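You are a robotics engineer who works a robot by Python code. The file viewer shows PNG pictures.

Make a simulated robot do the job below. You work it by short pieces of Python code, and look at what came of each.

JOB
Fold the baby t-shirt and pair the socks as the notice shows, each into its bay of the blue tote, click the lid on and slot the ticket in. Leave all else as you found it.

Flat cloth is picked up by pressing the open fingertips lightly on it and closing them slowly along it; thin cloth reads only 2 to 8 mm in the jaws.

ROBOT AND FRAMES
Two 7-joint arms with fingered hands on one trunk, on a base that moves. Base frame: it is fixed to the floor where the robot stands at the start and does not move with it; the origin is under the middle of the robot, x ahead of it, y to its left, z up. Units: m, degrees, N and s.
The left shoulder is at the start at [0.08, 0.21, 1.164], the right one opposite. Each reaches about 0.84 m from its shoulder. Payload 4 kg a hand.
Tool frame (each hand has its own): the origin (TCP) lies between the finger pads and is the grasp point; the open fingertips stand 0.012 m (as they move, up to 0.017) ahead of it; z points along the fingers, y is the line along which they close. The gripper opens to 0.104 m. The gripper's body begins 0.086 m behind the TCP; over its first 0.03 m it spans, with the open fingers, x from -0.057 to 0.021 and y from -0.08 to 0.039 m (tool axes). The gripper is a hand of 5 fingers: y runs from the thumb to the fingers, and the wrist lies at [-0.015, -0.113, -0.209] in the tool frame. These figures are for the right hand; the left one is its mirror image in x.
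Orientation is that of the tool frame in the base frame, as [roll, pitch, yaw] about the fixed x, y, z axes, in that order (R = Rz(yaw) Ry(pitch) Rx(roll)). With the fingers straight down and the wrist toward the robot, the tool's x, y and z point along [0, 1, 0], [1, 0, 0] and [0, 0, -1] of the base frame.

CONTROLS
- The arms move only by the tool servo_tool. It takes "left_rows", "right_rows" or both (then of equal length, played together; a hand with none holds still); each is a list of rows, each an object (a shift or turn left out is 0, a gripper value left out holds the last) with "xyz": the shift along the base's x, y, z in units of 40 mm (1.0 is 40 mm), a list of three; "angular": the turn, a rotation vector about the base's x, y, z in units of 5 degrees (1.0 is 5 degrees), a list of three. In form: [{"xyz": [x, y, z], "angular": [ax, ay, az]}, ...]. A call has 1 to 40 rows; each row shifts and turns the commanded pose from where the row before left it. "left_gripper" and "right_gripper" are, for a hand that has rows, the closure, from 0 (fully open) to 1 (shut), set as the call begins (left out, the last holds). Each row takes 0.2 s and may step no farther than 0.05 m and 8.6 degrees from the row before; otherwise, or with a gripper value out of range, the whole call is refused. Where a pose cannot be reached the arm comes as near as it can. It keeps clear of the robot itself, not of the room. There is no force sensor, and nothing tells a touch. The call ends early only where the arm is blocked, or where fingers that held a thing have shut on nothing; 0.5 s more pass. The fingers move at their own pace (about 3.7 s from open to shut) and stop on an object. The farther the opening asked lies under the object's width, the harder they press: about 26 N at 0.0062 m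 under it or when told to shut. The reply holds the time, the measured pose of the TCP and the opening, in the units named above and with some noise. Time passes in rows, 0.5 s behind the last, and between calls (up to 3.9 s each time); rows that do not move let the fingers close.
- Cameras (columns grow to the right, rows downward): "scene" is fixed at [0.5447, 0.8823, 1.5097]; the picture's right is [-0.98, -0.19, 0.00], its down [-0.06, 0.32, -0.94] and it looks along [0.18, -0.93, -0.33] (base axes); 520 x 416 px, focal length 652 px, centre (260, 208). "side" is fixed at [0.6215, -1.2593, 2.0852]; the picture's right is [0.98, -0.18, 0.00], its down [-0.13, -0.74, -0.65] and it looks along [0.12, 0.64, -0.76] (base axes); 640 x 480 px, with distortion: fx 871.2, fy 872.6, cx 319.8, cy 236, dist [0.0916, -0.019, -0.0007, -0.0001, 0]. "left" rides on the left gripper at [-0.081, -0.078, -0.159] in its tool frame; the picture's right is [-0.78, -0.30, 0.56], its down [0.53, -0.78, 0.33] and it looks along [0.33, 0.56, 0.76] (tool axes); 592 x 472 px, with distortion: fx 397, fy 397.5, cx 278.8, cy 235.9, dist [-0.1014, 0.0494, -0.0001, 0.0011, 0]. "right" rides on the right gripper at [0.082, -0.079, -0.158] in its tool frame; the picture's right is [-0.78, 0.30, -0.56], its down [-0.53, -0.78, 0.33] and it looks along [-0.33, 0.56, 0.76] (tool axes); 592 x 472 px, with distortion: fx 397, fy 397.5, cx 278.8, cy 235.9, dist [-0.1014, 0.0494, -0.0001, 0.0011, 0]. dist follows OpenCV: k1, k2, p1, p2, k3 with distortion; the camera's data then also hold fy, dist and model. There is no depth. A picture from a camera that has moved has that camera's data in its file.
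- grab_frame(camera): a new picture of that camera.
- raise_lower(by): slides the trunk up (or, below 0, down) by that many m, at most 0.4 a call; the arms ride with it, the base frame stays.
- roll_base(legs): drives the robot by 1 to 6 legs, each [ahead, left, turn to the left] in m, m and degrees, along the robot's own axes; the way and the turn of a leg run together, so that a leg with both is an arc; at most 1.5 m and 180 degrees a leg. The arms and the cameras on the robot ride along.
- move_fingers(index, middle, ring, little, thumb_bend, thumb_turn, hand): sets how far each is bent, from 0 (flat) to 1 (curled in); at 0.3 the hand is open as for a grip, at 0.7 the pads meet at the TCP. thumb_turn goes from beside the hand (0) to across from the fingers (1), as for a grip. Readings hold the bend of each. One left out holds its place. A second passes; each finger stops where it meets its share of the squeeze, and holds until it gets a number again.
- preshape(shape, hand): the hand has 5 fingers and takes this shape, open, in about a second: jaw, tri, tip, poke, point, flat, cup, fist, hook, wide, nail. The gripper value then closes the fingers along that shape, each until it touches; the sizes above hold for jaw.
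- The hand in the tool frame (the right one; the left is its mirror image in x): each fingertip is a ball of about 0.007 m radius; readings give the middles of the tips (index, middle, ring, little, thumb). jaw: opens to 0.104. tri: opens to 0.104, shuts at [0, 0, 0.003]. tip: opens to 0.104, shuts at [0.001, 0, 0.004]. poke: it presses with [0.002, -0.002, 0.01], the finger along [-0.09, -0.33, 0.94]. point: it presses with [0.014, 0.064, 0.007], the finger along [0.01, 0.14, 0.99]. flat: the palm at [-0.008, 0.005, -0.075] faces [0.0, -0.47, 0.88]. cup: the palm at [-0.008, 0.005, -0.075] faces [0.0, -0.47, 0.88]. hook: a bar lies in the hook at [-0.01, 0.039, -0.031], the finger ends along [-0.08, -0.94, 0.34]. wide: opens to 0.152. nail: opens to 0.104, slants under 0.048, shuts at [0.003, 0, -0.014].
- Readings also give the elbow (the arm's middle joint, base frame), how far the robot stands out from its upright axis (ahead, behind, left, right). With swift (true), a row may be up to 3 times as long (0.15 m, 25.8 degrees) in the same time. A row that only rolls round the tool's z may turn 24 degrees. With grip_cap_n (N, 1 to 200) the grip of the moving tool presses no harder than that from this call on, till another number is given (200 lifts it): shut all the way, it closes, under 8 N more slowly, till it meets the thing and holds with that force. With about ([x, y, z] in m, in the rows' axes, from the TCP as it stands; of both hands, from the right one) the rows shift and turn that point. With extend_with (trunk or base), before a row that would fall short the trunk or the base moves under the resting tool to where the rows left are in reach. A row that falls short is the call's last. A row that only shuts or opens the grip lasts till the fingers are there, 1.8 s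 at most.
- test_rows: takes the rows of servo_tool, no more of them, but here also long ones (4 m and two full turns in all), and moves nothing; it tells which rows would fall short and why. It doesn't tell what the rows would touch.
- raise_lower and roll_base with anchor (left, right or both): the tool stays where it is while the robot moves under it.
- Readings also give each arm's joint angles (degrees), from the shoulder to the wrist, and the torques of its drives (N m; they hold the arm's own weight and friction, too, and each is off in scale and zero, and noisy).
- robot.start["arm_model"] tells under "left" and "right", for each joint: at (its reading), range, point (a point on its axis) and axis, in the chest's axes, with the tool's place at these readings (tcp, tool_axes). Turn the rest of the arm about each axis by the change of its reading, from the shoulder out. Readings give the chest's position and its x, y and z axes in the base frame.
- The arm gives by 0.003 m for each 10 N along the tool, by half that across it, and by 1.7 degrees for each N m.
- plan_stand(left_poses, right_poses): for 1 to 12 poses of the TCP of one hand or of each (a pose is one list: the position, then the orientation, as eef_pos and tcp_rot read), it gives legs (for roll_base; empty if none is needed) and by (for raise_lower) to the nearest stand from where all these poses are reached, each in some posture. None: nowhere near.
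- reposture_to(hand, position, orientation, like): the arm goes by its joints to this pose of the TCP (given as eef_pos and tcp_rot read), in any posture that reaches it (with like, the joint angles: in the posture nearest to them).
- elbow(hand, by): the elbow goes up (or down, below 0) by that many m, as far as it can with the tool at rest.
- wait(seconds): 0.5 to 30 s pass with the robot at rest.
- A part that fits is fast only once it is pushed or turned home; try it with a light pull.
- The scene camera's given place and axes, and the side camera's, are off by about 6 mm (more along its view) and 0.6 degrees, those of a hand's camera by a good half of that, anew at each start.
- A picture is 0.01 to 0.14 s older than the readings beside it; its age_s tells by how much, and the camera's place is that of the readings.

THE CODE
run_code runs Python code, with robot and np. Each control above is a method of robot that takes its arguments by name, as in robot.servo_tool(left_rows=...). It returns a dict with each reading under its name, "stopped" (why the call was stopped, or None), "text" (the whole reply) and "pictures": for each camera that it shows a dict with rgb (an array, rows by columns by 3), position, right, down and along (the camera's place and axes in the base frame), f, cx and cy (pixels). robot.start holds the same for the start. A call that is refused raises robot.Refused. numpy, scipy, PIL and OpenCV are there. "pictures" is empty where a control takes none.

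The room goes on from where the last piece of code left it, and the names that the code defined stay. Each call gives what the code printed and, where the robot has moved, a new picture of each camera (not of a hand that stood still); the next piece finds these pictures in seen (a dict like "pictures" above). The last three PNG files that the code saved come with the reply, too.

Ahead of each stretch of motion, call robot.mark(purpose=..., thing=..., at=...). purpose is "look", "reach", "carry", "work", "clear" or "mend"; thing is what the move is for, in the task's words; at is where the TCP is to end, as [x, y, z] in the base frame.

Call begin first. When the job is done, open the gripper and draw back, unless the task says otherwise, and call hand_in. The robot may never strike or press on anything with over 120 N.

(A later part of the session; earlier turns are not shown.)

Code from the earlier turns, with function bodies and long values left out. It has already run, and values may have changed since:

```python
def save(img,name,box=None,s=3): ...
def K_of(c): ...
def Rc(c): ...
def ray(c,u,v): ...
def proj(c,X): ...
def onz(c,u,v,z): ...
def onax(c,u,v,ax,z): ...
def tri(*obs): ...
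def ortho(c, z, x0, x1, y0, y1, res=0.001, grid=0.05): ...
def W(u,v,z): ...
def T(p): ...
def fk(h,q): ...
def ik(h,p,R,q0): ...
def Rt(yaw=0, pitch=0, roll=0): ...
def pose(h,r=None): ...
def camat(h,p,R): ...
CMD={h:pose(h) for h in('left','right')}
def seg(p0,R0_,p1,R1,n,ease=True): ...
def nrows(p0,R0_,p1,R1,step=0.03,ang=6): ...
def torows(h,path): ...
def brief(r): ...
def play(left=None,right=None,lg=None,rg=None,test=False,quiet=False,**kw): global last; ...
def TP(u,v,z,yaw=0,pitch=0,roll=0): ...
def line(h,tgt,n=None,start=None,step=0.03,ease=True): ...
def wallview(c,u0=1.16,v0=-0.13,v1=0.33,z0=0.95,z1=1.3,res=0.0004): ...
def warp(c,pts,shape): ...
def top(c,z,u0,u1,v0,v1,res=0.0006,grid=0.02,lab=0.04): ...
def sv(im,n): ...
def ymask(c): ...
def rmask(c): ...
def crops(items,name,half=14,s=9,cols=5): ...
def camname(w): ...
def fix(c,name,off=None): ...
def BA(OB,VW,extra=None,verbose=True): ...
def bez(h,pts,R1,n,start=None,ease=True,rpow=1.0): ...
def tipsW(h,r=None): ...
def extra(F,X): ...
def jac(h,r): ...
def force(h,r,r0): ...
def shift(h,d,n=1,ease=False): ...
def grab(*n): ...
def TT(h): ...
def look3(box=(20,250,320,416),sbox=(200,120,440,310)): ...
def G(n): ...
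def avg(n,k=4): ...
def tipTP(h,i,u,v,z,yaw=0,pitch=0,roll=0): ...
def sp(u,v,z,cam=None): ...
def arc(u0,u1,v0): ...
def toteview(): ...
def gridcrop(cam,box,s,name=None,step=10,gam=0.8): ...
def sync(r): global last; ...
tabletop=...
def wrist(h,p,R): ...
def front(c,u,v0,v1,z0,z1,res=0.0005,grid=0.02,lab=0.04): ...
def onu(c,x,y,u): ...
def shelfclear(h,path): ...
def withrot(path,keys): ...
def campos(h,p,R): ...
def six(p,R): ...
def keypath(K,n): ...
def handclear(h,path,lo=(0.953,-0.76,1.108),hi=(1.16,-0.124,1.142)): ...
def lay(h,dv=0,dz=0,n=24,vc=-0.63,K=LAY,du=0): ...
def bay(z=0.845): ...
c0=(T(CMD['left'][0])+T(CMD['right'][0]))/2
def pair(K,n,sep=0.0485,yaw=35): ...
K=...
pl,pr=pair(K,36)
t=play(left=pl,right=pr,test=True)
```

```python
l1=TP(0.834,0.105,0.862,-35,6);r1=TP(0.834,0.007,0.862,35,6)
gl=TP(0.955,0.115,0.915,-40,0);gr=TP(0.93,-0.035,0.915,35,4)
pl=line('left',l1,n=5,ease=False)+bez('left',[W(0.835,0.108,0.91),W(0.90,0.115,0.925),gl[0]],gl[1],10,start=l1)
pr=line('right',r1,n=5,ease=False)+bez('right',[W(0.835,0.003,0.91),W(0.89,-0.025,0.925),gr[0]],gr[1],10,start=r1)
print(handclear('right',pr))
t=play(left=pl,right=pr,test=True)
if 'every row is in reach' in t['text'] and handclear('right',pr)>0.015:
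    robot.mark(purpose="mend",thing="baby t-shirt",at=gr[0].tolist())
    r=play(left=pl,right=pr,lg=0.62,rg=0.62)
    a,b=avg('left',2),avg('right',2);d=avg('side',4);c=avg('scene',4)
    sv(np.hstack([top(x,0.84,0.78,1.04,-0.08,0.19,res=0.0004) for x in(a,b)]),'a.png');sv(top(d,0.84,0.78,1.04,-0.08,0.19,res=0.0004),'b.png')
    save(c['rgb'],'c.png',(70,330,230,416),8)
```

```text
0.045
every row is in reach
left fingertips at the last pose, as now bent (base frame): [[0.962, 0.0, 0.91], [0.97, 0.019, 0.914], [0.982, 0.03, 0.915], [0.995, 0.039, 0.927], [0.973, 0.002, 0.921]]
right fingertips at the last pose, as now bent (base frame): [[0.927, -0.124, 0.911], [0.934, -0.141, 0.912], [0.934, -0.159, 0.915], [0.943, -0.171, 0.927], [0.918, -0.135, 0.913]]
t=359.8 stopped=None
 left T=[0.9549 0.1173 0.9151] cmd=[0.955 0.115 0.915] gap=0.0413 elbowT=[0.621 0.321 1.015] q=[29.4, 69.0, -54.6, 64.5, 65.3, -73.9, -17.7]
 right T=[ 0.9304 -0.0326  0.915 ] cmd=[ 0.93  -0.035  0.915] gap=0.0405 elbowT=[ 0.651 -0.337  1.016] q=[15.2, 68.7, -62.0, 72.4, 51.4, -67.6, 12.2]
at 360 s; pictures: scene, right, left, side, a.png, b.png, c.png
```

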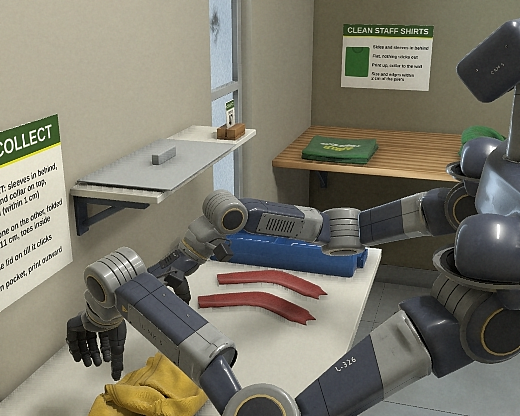

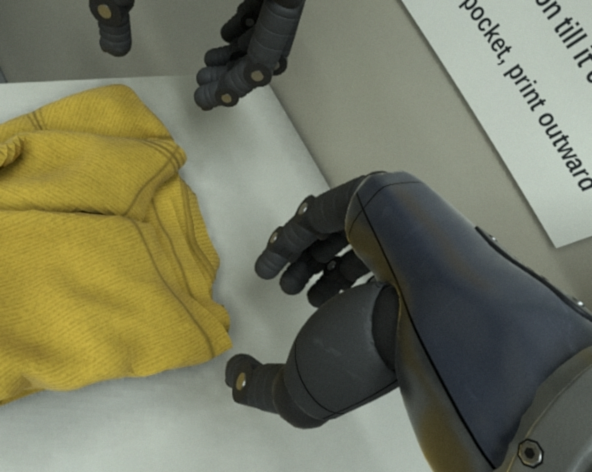

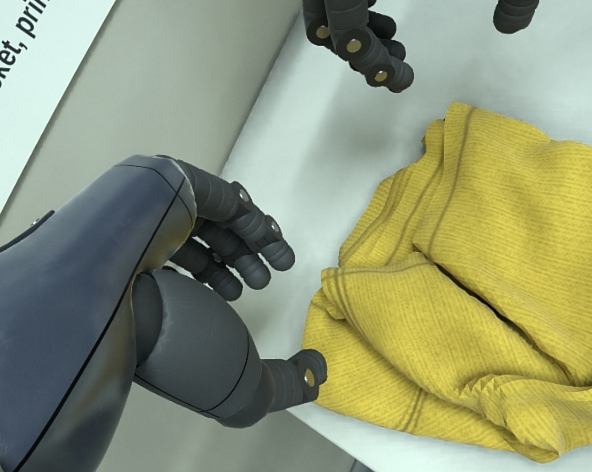

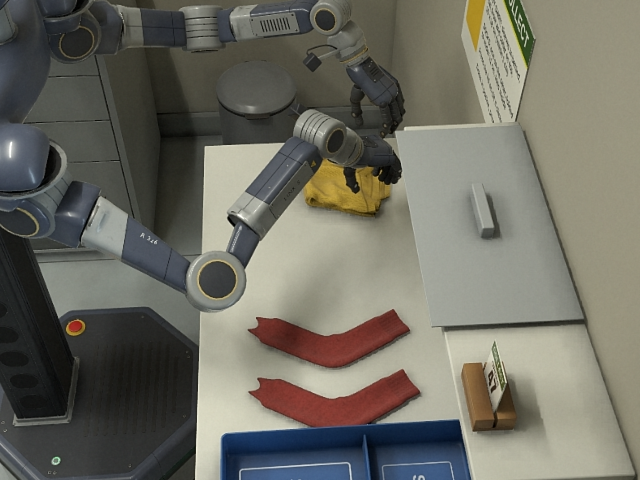

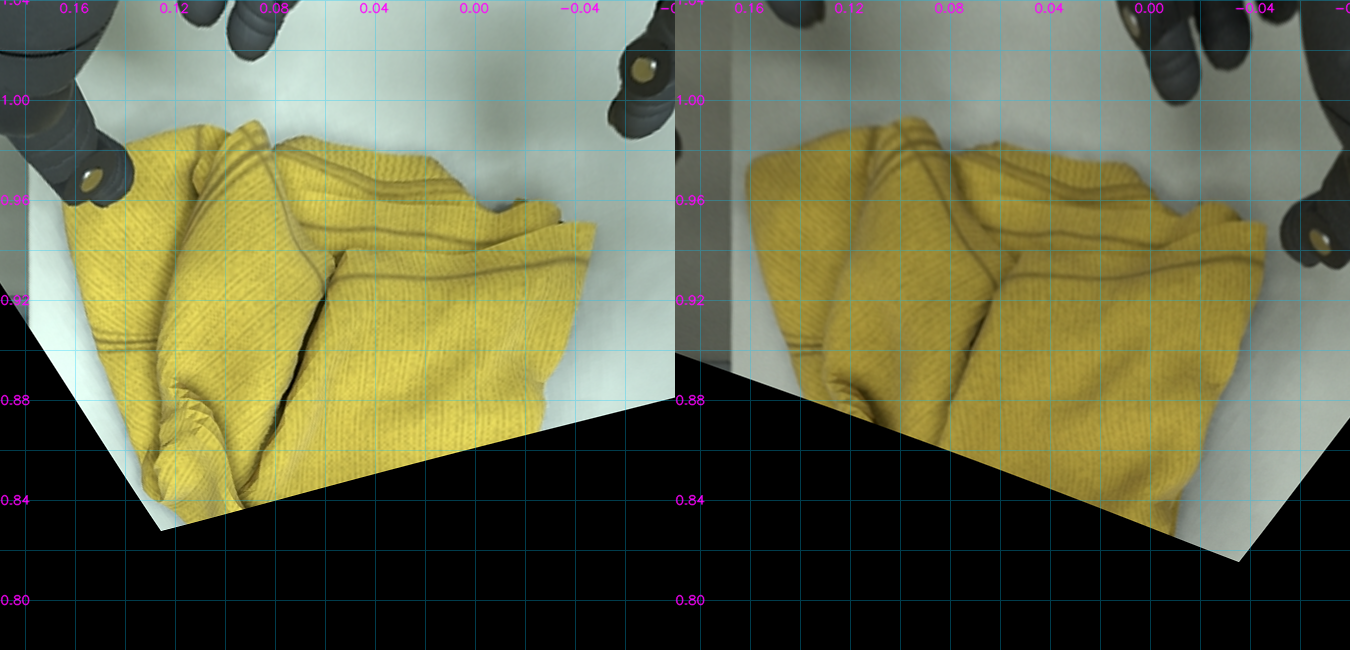

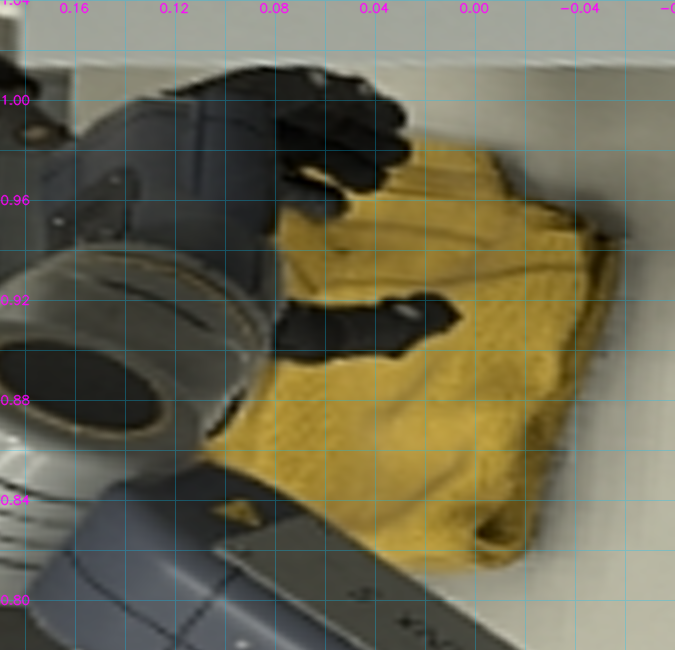

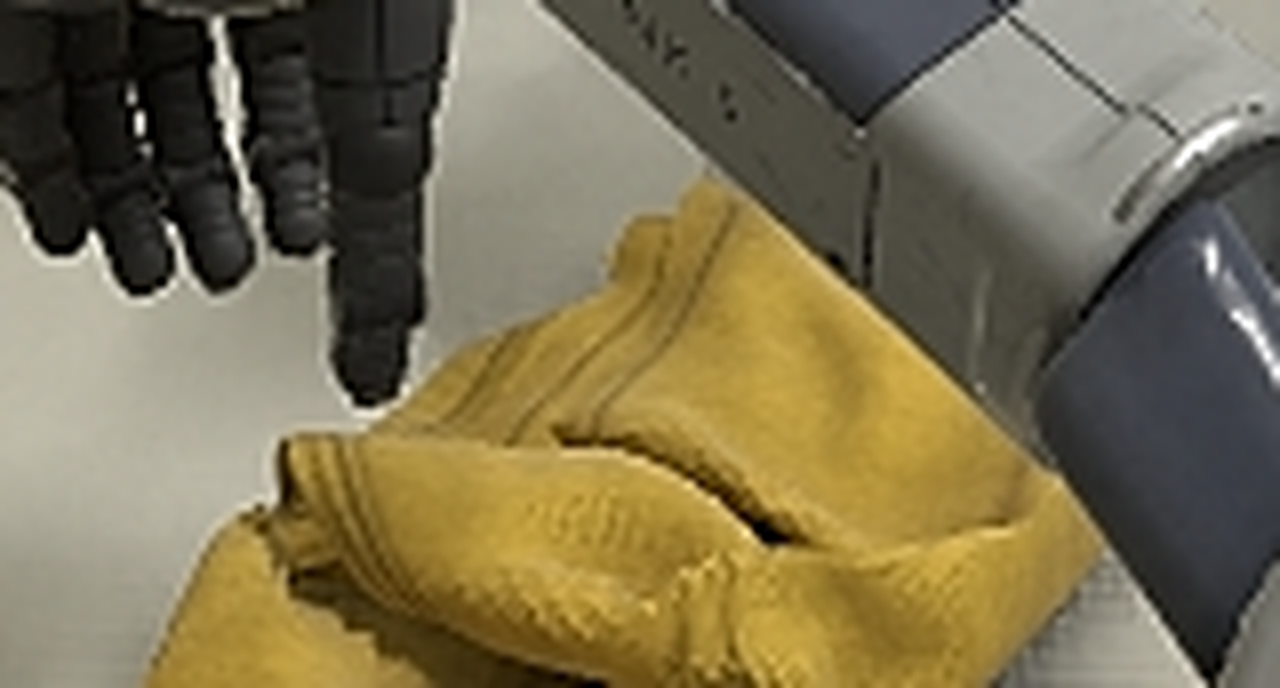

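```python
gridcrop(a,(290,80,530,330),4,'a.png');gridcrop(b,(90,120,260,380),4,'b.png')
for nm,(p,q) in dict(hemR=((452,101),(229,345)),seamR=((472,108),(215,355)),tip=((322,270),(184,153)),dent=((431,259),(141,219))).items():
    X,e=tri((a,*p),(b,*q));print(nm,T(X).round(3),e)
```

```text
hemR [ 0.947 -0.044  0.845] [0.0012, 0.0012]
seamR [ 0.937 -0.045  0.838] [0.0001, 0.0001]
tip [0.983 0.089 0.854] [0.0003, 0.0003]
dent [0.93  0.056 0.84 ] [0.0047, 0.0047]
at 360 s; pictures: a.png, b.png
```

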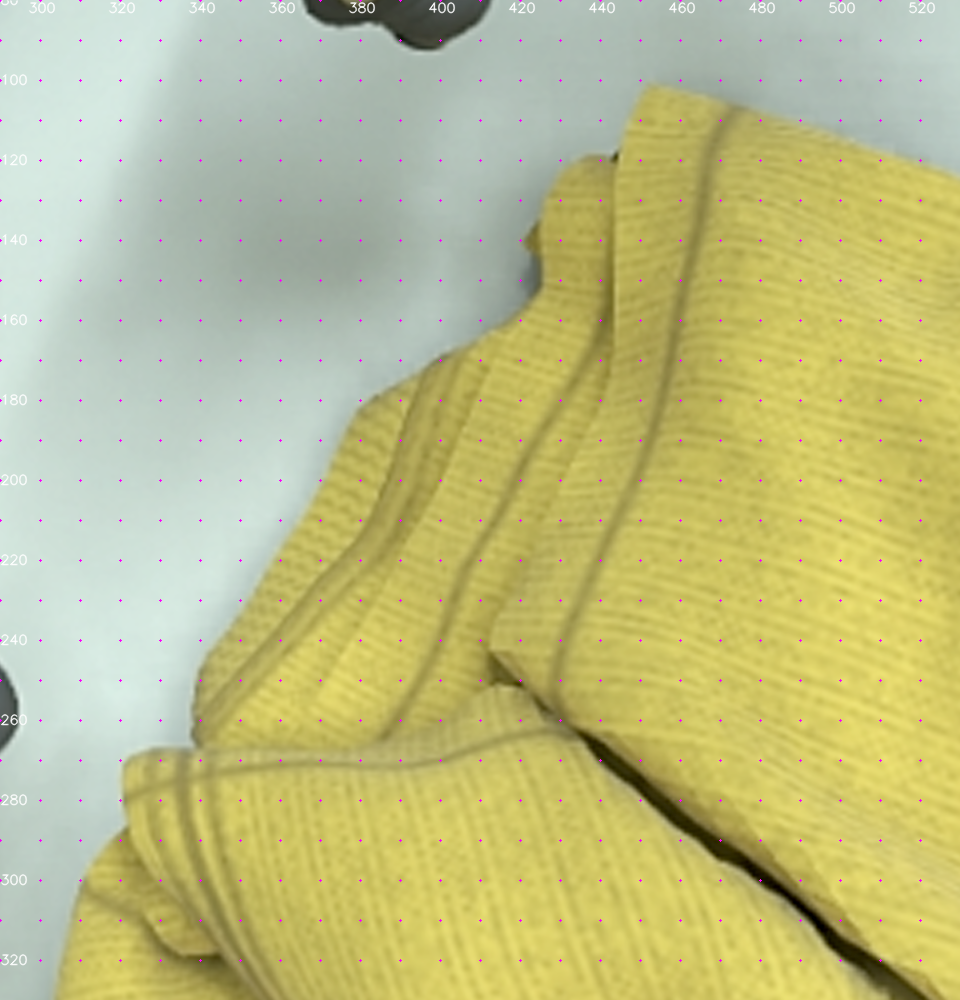

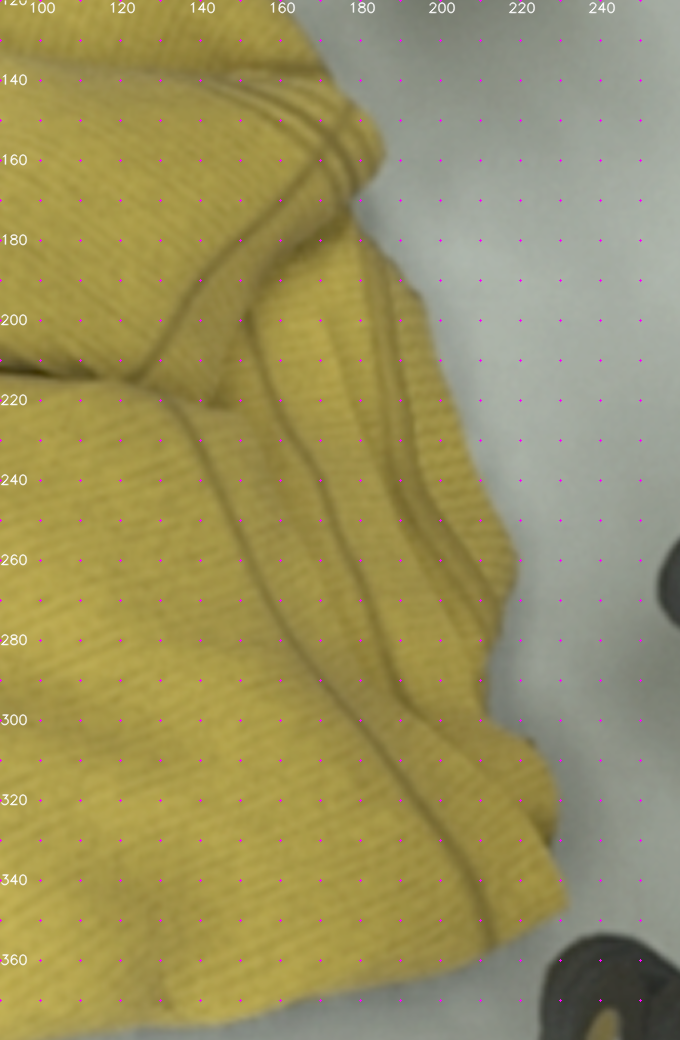

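```python
l0=TP(0.966,0.096,0.849,-72,0);r0=TP(0.930,-0.036,0.843,62,0)
dl=bez('left',[W(0.966,0.099,0.89),l0[0]],l0[1],9,rpow=1.5);dr=bez('right',[W(0.93,-0.037,0.885),r0[0]],r0[1],9,rpow=1.5)
gl=TP(0.672,0.135,0.852,-62,8);gr=TP(0.678,-0.068,0.852,58,8)
pl=bez('left',[W(0.955,0.10,0.94),W(0.80,0.125,1.02),W(0.69,0.135,0.92),gl[0]],gl[1],22,start=l0)
pr=bez('right',[W(0.922,-0.04,0.925),W(0.79,-0.055,1.0),W(0.695,-0.068,0.915),gr[0]],gr[1],22,start=r0)
print(handclear('right',dr+pr))
t=play(left=dl+pl,right=dr+pr,test=True)
if 'every row is in reach' in t['text'] and handclear('right',dr+pr)>0.005:
    robot.mark(purpose="mend",thing="baby t-shirt",at=r0[0].tolist())
    r=play(left=dl,right=dr,lg=0.66,rg=0.70)
    r=play(left=[l0]*6,right=[r0]*6,lg=1,rg=1)
    robot.mark(purpose="mend",thing="baby t-shirt",at=gr[0].tolist())
    r=play(left=pl[:7],right=pr[:7])
    a,b=avg('left',2),avg('right',2);save(np.hstack([a['rgb'],b['rgb']]),'c.png',None,1.2)
```

```text
0.016
every row is in reach
left fingertips at the last pose, as now bent (base frame): [[0.688, 0.034, 0.852], [0.703, 0.042, 0.852], [0.718, 0.047, 0.855], [0.733, 0.053, 0.868], [0.673, 0.087, 0.845]]
right fingertips at the last pose, as now bent (base frame): [[0.679, -0.115, 0.852], [0.692, -0.126, 0.852], [0.705, -0.137, 0.856], [0.717, -0.146, 0.868], [0.65, -0.162, 0.845]]
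t=362.0 stopped=None
 left T=[0.9668 0.0981 0.8494] cmd=[0.966 0.096 0.849] gap=0.0348 elbowT=[0.65  0.27  1.023] q=[17.6, 70.8, -50.2, 35.3, 80.0, -78.0, -65.1]
 right T=[ 0.9303 -0.0336  0.8433] cmd=[ 0.93  -0.036  0.843] gap=0.0305 elbowT=[ 0.65  -0.32   1.003] q=[11.7, 66.0, -60.4, 54.6, 71.5, -64.9, -31.3]
t=365.0 stopped=None
 left T=[0.9663 0.0979 0.8487] cmd=[0.966 0.096 0.849] gap=0.0 elbowT=[0.65  0.271 1.022] q=[17.6, 70.7, -50.2, 35.5, 79.9, -77.9, -65.0]
 right T=[ 0.9303 -0.0338  0.8436] cmd=[ 0.93  -0.036  0.843] gap=0.0 elbowT=[ 0.65  -0.32   1.003] q=[11.7, 66.0, -60.4, 54.7, 71.5, -64.9, -31.3]
t=367.1 stopped=None
 left T=[0.9036 0.1094 0.9319] cmd=[0.9039 0.1071 0.932 ] gap=0.0 elbowT=[0.617 0.325 1.012] q=[30.8, 68.7, -49.9, 64.5, 80.4, -86.4, -46.6]
 right T=[ 0.8781 -0.0425  0.9191] cmd=[ 0.878  -0.0443  0.919 ] gap=0.0 elbowT=[ 0.641 -0.36   1.011] q=[20.3, 67.9, -60.2, 75.7, 70.4, -73.1, -16.9]
at 368 s; pictures: scene, right, left, side, c.png
```

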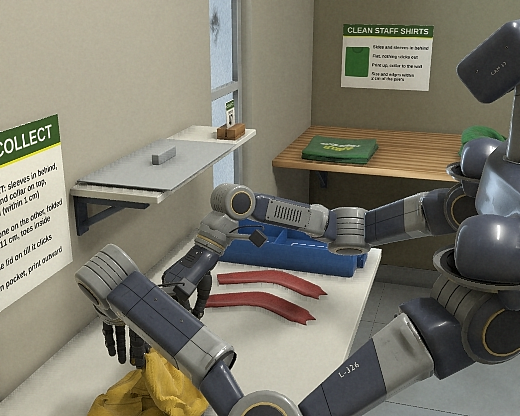

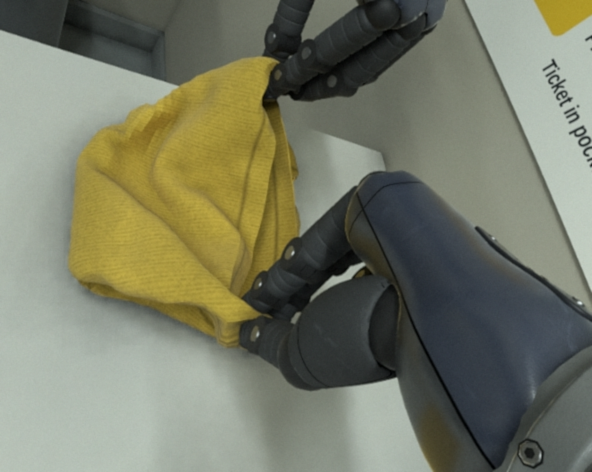

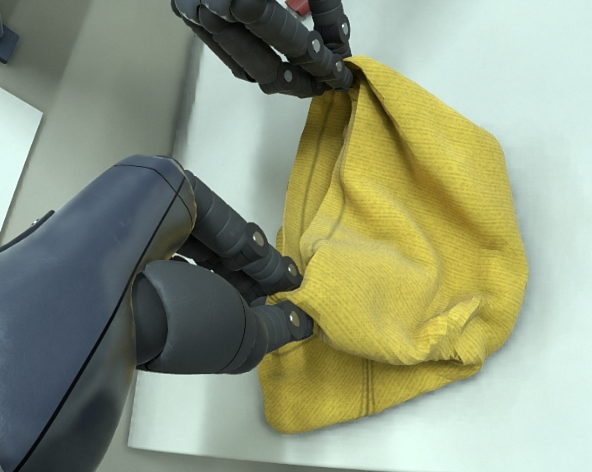

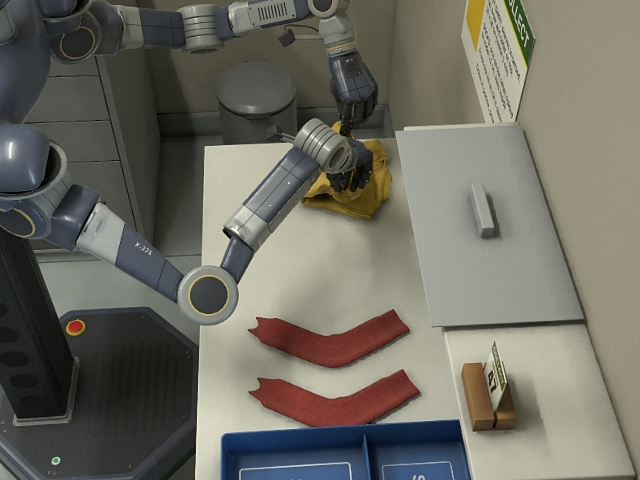

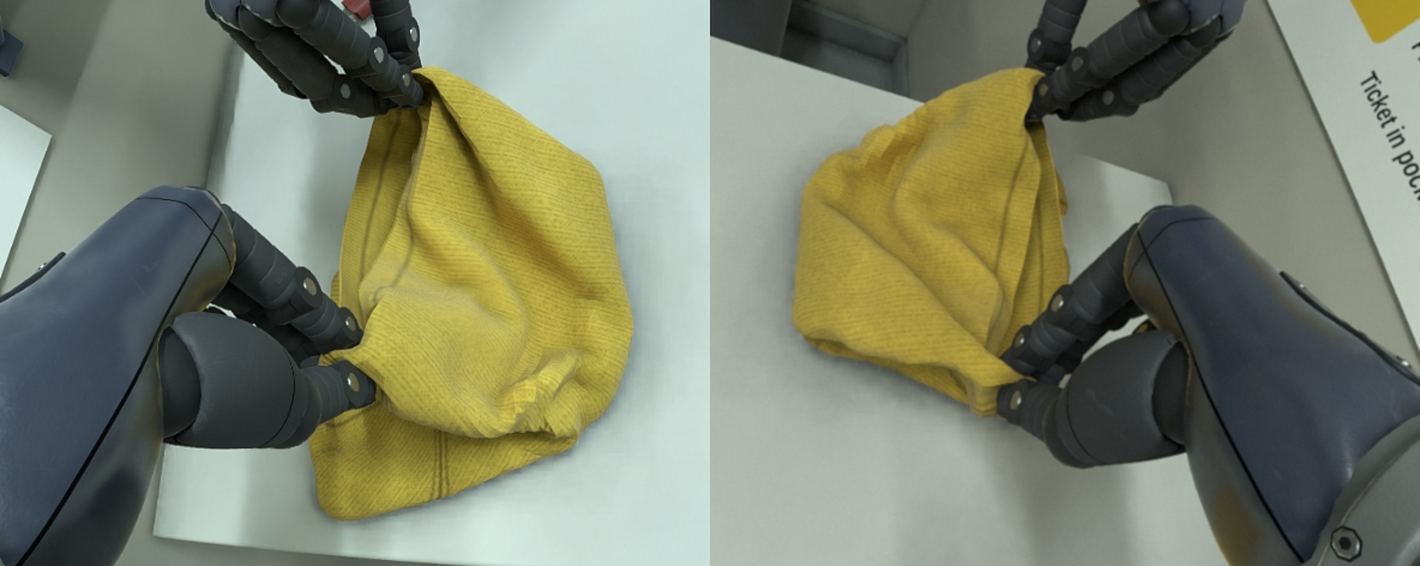

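```python
robot.mark(purpose="mend",thing="baby t-shirt",at=gr[0].tolist())
r=play(left=pl[7:],right=pr[7:])
a,b,d=tabletop(0.83)
```

```text
t=370.9 stopped=None
 left T=[0.6719 0.1368 0.8524] cmd=[0.672 0.135 0.852] gap=0.0 elbowT=[0.386 0.283 0.854] q=[82.0, 22.8, -68.7, 120.3, 64.9, -97.9, -45.4]
 right T=[ 0.6779 -0.0664  0.853 ] cmd=[ 0.678 -0.068  0.852] gap=0.0 elbowT=[ 0.47  -0.413  0.895] q=[57.4, 37.4, -88.4, 123.8, 46.2, -72.1, -4.2]
at 371 s; pictures: scene, right, left, side, c.png, a.png, b.png
```

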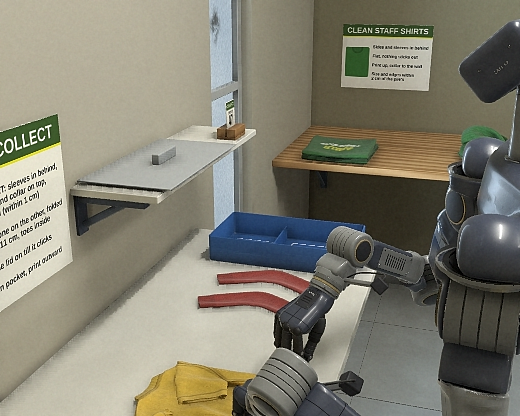

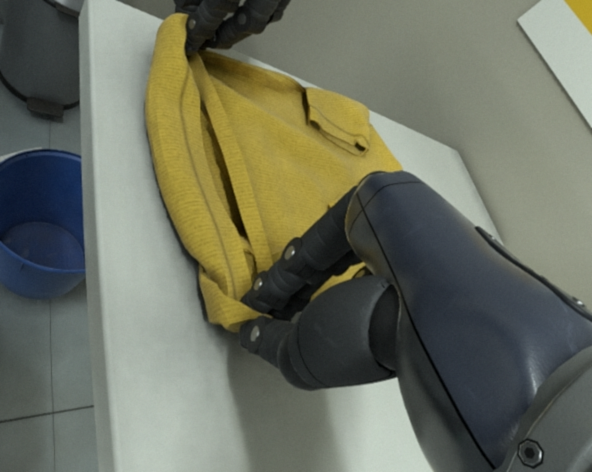

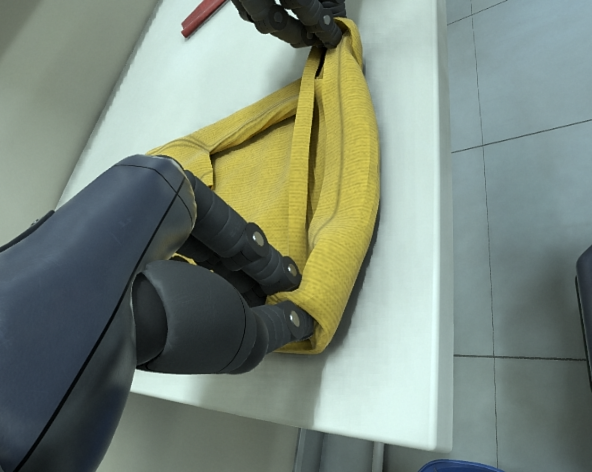

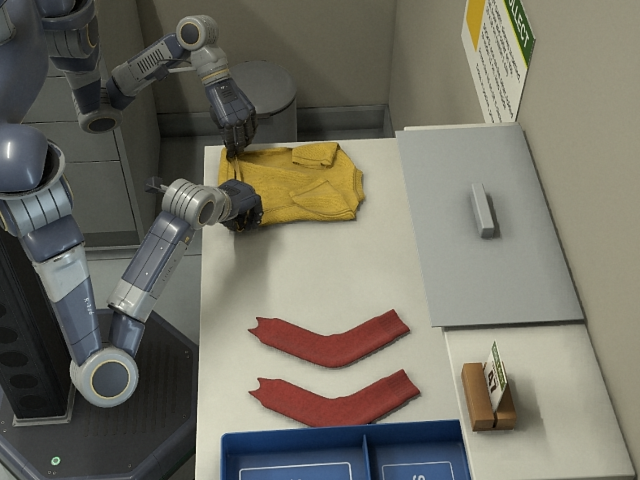

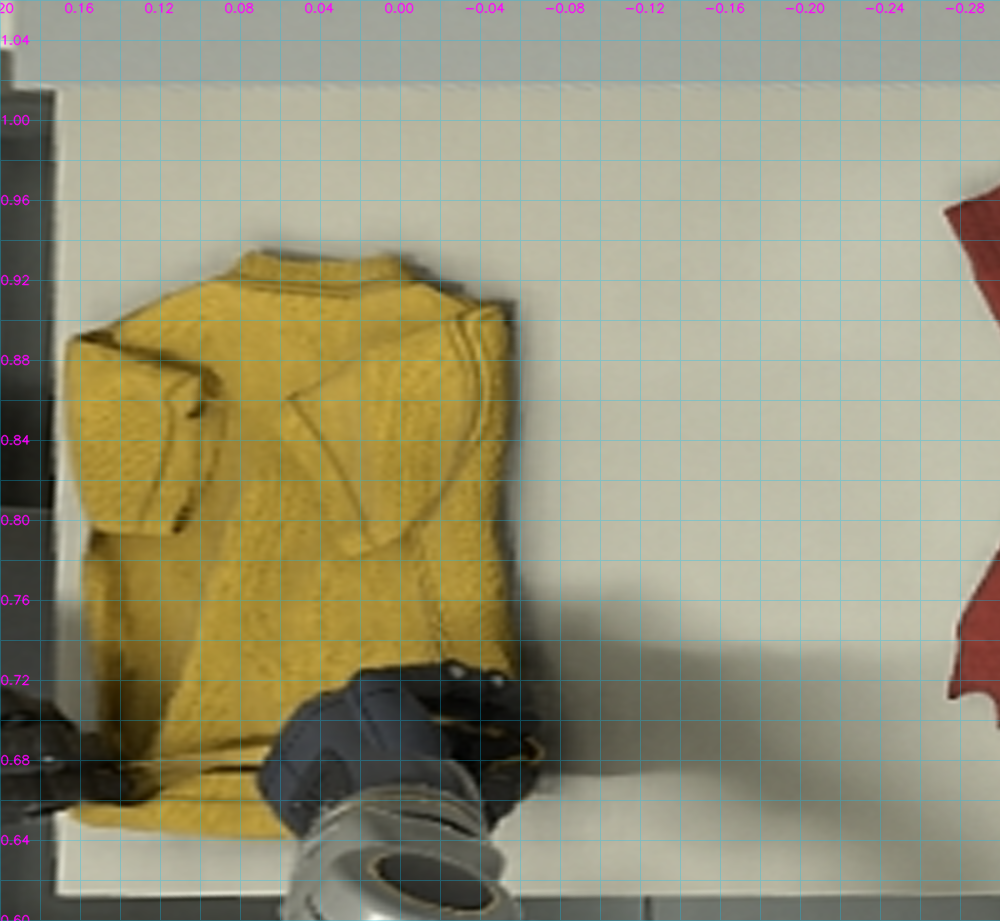

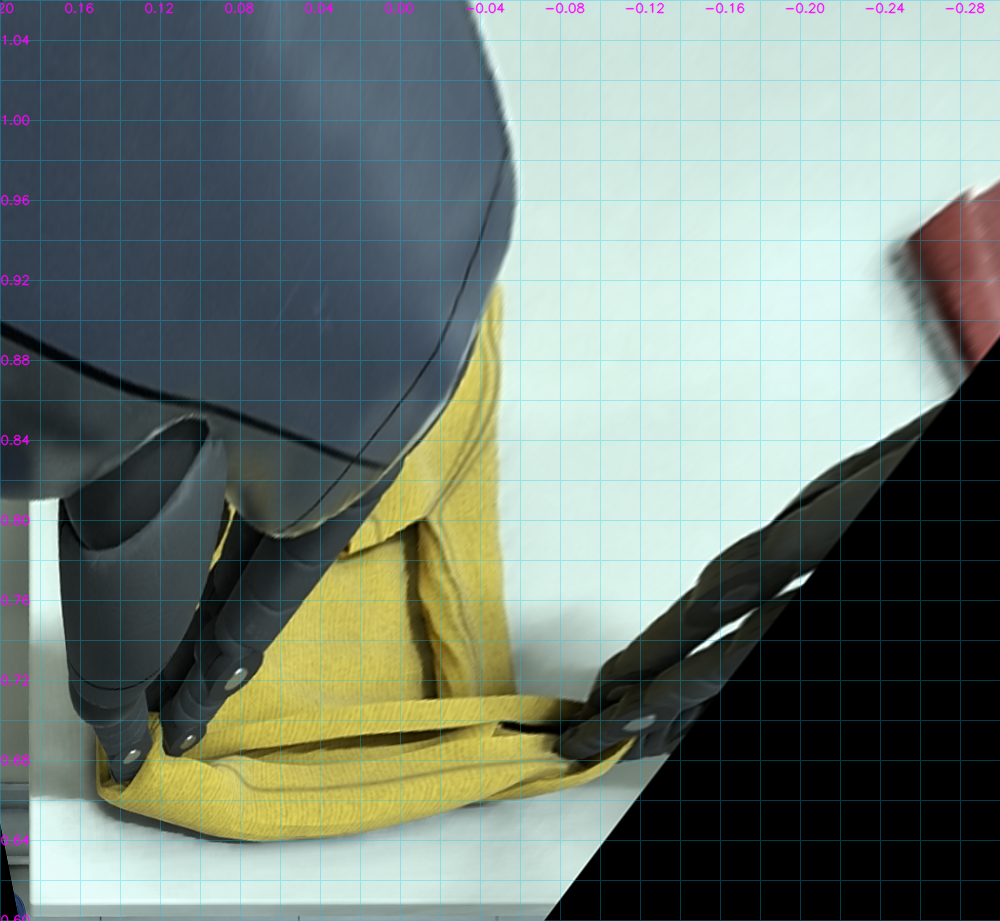

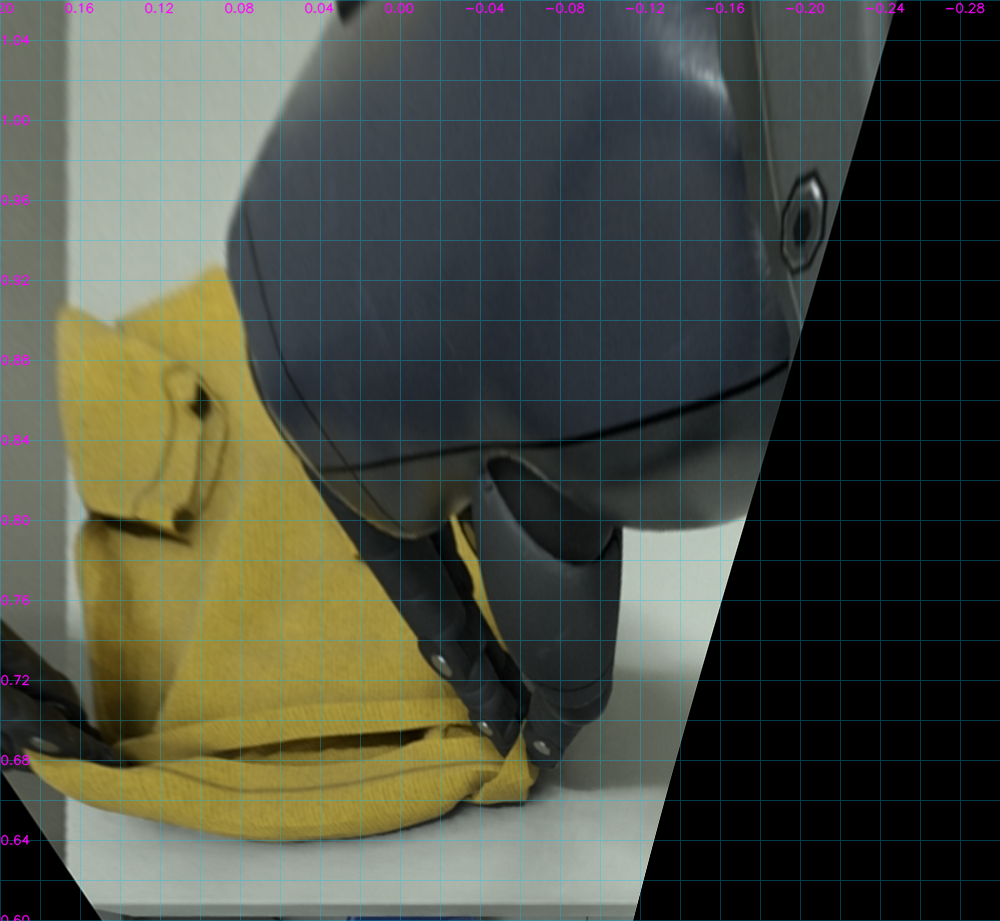

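```python
l1=TP(0.622,0.140,0.868,-62,14);r1=TP(0.625,-0.072,0.868,58,14)
l2=TP(0.606,0.146,0.868,-62,14);r2=TP(0.609,-0.078,0.868,58,14)
gl=TP(0.872,0.088,0.875,-32,1,-4);gr=TP(0.878,-0.012,0.875,32,1,4)
pl=line('left',l1,n=6);pr=line('right',r1,n=6)
pl2=line('left',l2,n=5,start=l1,ease=False)+bez('left',[W(0.60,0.15,0.92),W(0.80,0.11,0.93),gl[0]],gl[1],15,start=l2)
pr2=line('right',r2,n=5,start=r1,ease=False)+bez('right',[W(0.605,-0.08,0.92),W(0.80,-0.04,0.93),gr[0]],gr[1],15,start=r2)
t=play(left=pl+pl2,right=pr+pr2,test=True)
if 'every row is in reach' in t['text']:
    robot.mark(purpose="mend",thing="baby t-shirt",at=gr[0].tolist())
    r=play(left=pl,right=pr,quiet=True)
    r=play(left=pl2,right=pr2,lg=0.72,rg=0.72)
    d=avg('side',3);sv(top(d,0.828,0.52,1.0,-0.20,0.2,res=0.0005),'c.png')
    a,b=avg('left',2),avg('right',2);sv(np.hstack([top(x,0.828,0.76,1.0,-0.08,0.19,res=0.0004) for x in(a,b)]),'a.png')
    print(T(tipsW('left')).round(3),T(tipsW('right')).round(3))
```

```text
every row is in reach
left fingertips at the last pose, as now bent (base frame): [[0.878, -0.017, 0.871], [0.884, -0.002, 0.87], [0.893, 0.014, 0.873], [0.905, 0.026, 0.884], [0.87, -0.005, 0.871]]
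right fingertips at the last pose, as now bent (base frame): [[0.872, -0.1, 0.872], [0.876, -0.113, 0.87], [0.884, -0.132, 0.873], [0.891, -0.146, 0.884], [0.863, -0.111, 0.872]]
t=373.9 stopped=None
 left T=[0.6146 0.1457 0.8691] cmd=[0.872 0.088 0.875] gap=0.0302 elbowT=[0.364 0.19  0.835] q=[106.5, 5.9, -71.7, 128.9, 66.8, -115.4, -57.0]
 right T=[ 0.6122 -0.0754  0.8682] cmd=[ 0.878 -0.012  0.875] gap=0.0292 elbowT=[ 0.389 -0.436  0.898] q=[84.1, 36.8, -112.9, 138.2, 42.4, -65.5, -5.2]
[[0.62  0.123 0.87 ]
 [0.635 0.131 0.871]
 [0.649 0.139 0.874]
 [0.661 0.147 0.887]
 [0.604 0.166 0.861]] [[ 0.619 -0.053  0.869]
 [ 0.633 -0.062  0.869]
 [ 0.648 -0.072  0.873]
 [ 0.659 -0.08   0.886]
 [ 0.6   -0.094  0.86 ]]
at 375 s; pictures: scene, right, left, side, c.png, a.png
```

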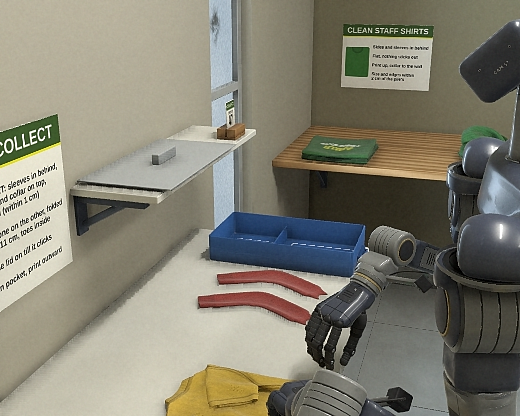

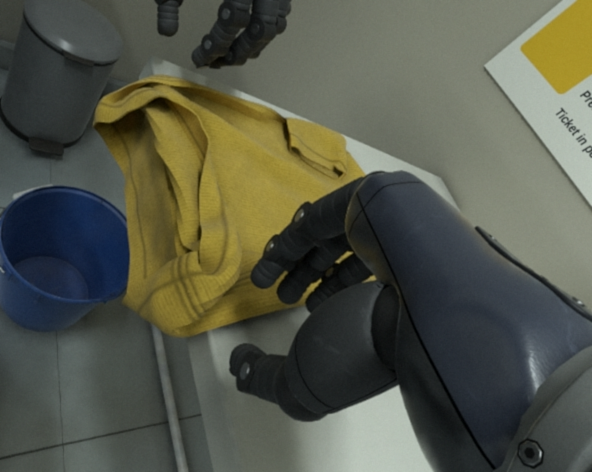

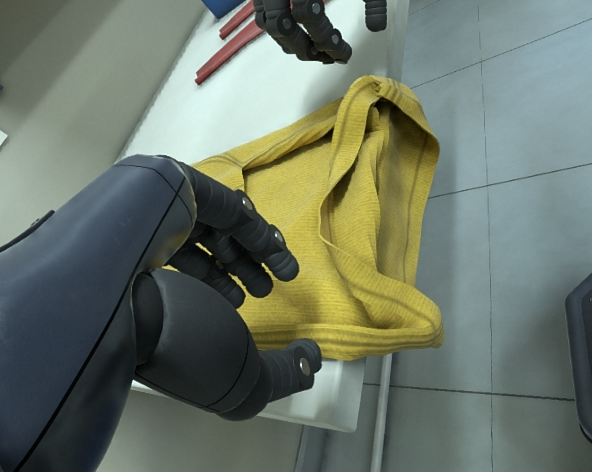

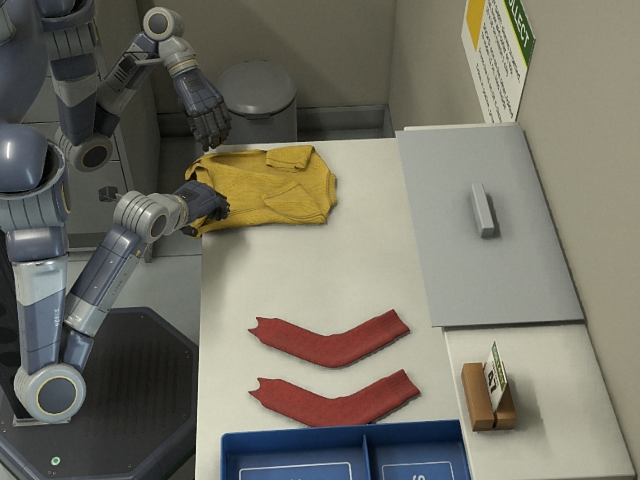

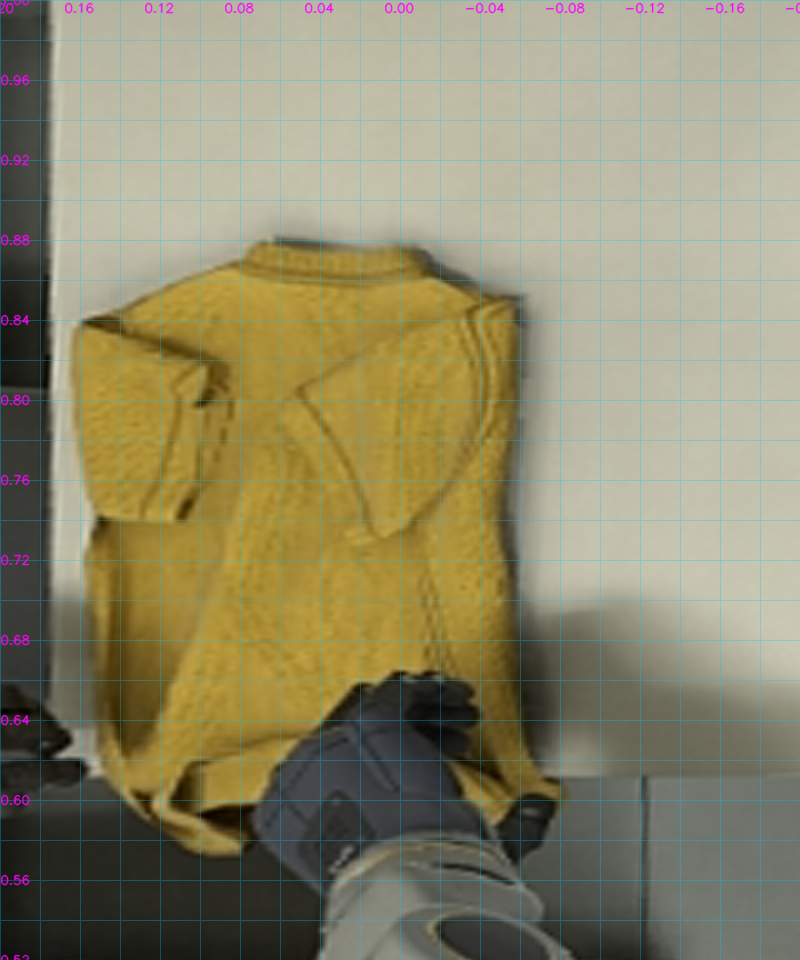

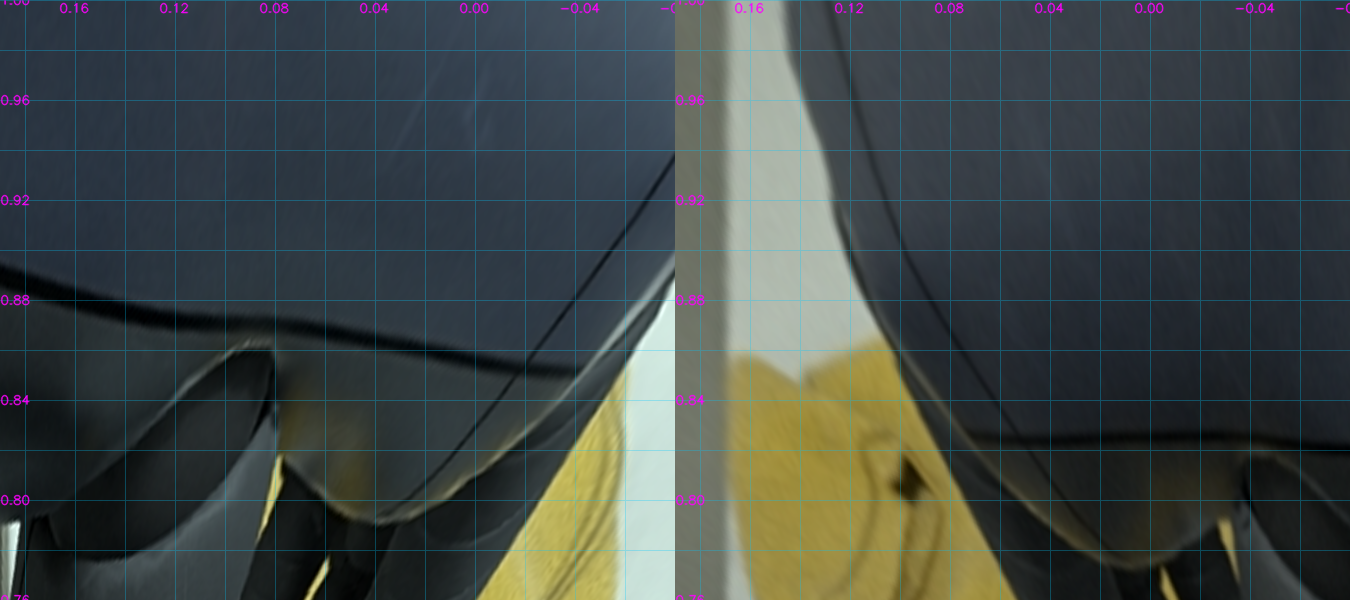

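```python
_play=play
def play(*a_,**k_):
    r=_play(*a_,**k_)
    if not k_.get('test'):
        for h in('left','right'):
            if np.linalg.norm(pose(h)[0]-CMD[h][0])>0.012:
                print('SHORT',h,r['text'][:300]);CMD[h]=pose(h)
    return r
for h in('left','right'):CMD[h]=pose(h)
gl=TP(0.810,0.117,0.872,-34,1,-3);gr=TP(0.805,0.020,0.872,32,1,3)
pl=bez('left',[W(0.63,0.146,0.915),W(0.77,0.125,0.915),gl[0]],gl[1],13)
pr=bez('right',[W(0.63,-0.07,0.915),W(0.77,0.0,0.915),gr[0]],gr[1],13)
t=play(left=pl,right=pr,test=True)
if 'every row is in reach' in t['text']:
    robot.mark(purpose="mend",thing="baby t-shirt",at=gr[0].tolist())
    r=play(left=pl,right=pr,lg=0.72,rg=0.72)
    a,b=avg('left',3),avg('right',3);sv(np.hstack([top(x,0.83,0.70,0.92,-0.08,0.19,res=0.0004) for x in(a,b)]),'a.png')
    c=avg('scene',4);save(c['rgb'],'c.png',(150,330,330,416),7)
    print(T(tipsW('left')).round(3),T(tipsW('right')).round(3))
```

```text
every row is in reach
left fingertips at the last pose, as now bent (base frame): [[0.83, 0.008, 0.869], [0.841, 0.021, 0.868], [0.852, 0.033, 0.871], [0.863, 0.044, 0.883], [0.8, 0.042, 0.869]]
right fingertips at the last pose, as now bent (base frame): [[0.819, -0.054, 0.869], [0.827, -0.068, 0.868], [0.834, -0.084, 0.871], [0.843, -0.097, 0.882], [0.782, -0.078, 0.868]]
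t=378.5 stopped=None
 left T=[0.81   0.1171 0.8722] cmd=[0.81  0.117 0.872] gap=0.03 elbowT=[0.513 0.336 0.914] q=[48.1, 44.9, -58.9, 103.0, 50.7, -83.3, -3.2]
 right T=[0.8051 0.0211 0.8718] cmd=[0.805 0.02  0.872] gap=0.0292 elbowT=[ 0.614 -0.312  0.945] q=[11.6, 52.8, -62.6, 94.1, 33.2, -79.7, 30.8]
[[0.824 0.1   0.869]
 [0.834 0.113 0.868]
 [0.844 0.127 0.871]
 [0.854 0.139 0.883]
 [0.79  0.13  0.869]] [[ 0.82   0.038  0.868]
 [ 0.829  0.024  0.868]
 [ 0.839  0.009  0.87 ]
 [ 0.849 -0.002  0.883]
 [ 0.785  0.009  0.869]]
at 378 s; pictures: scene, right, left, side, a.png, c.png
```

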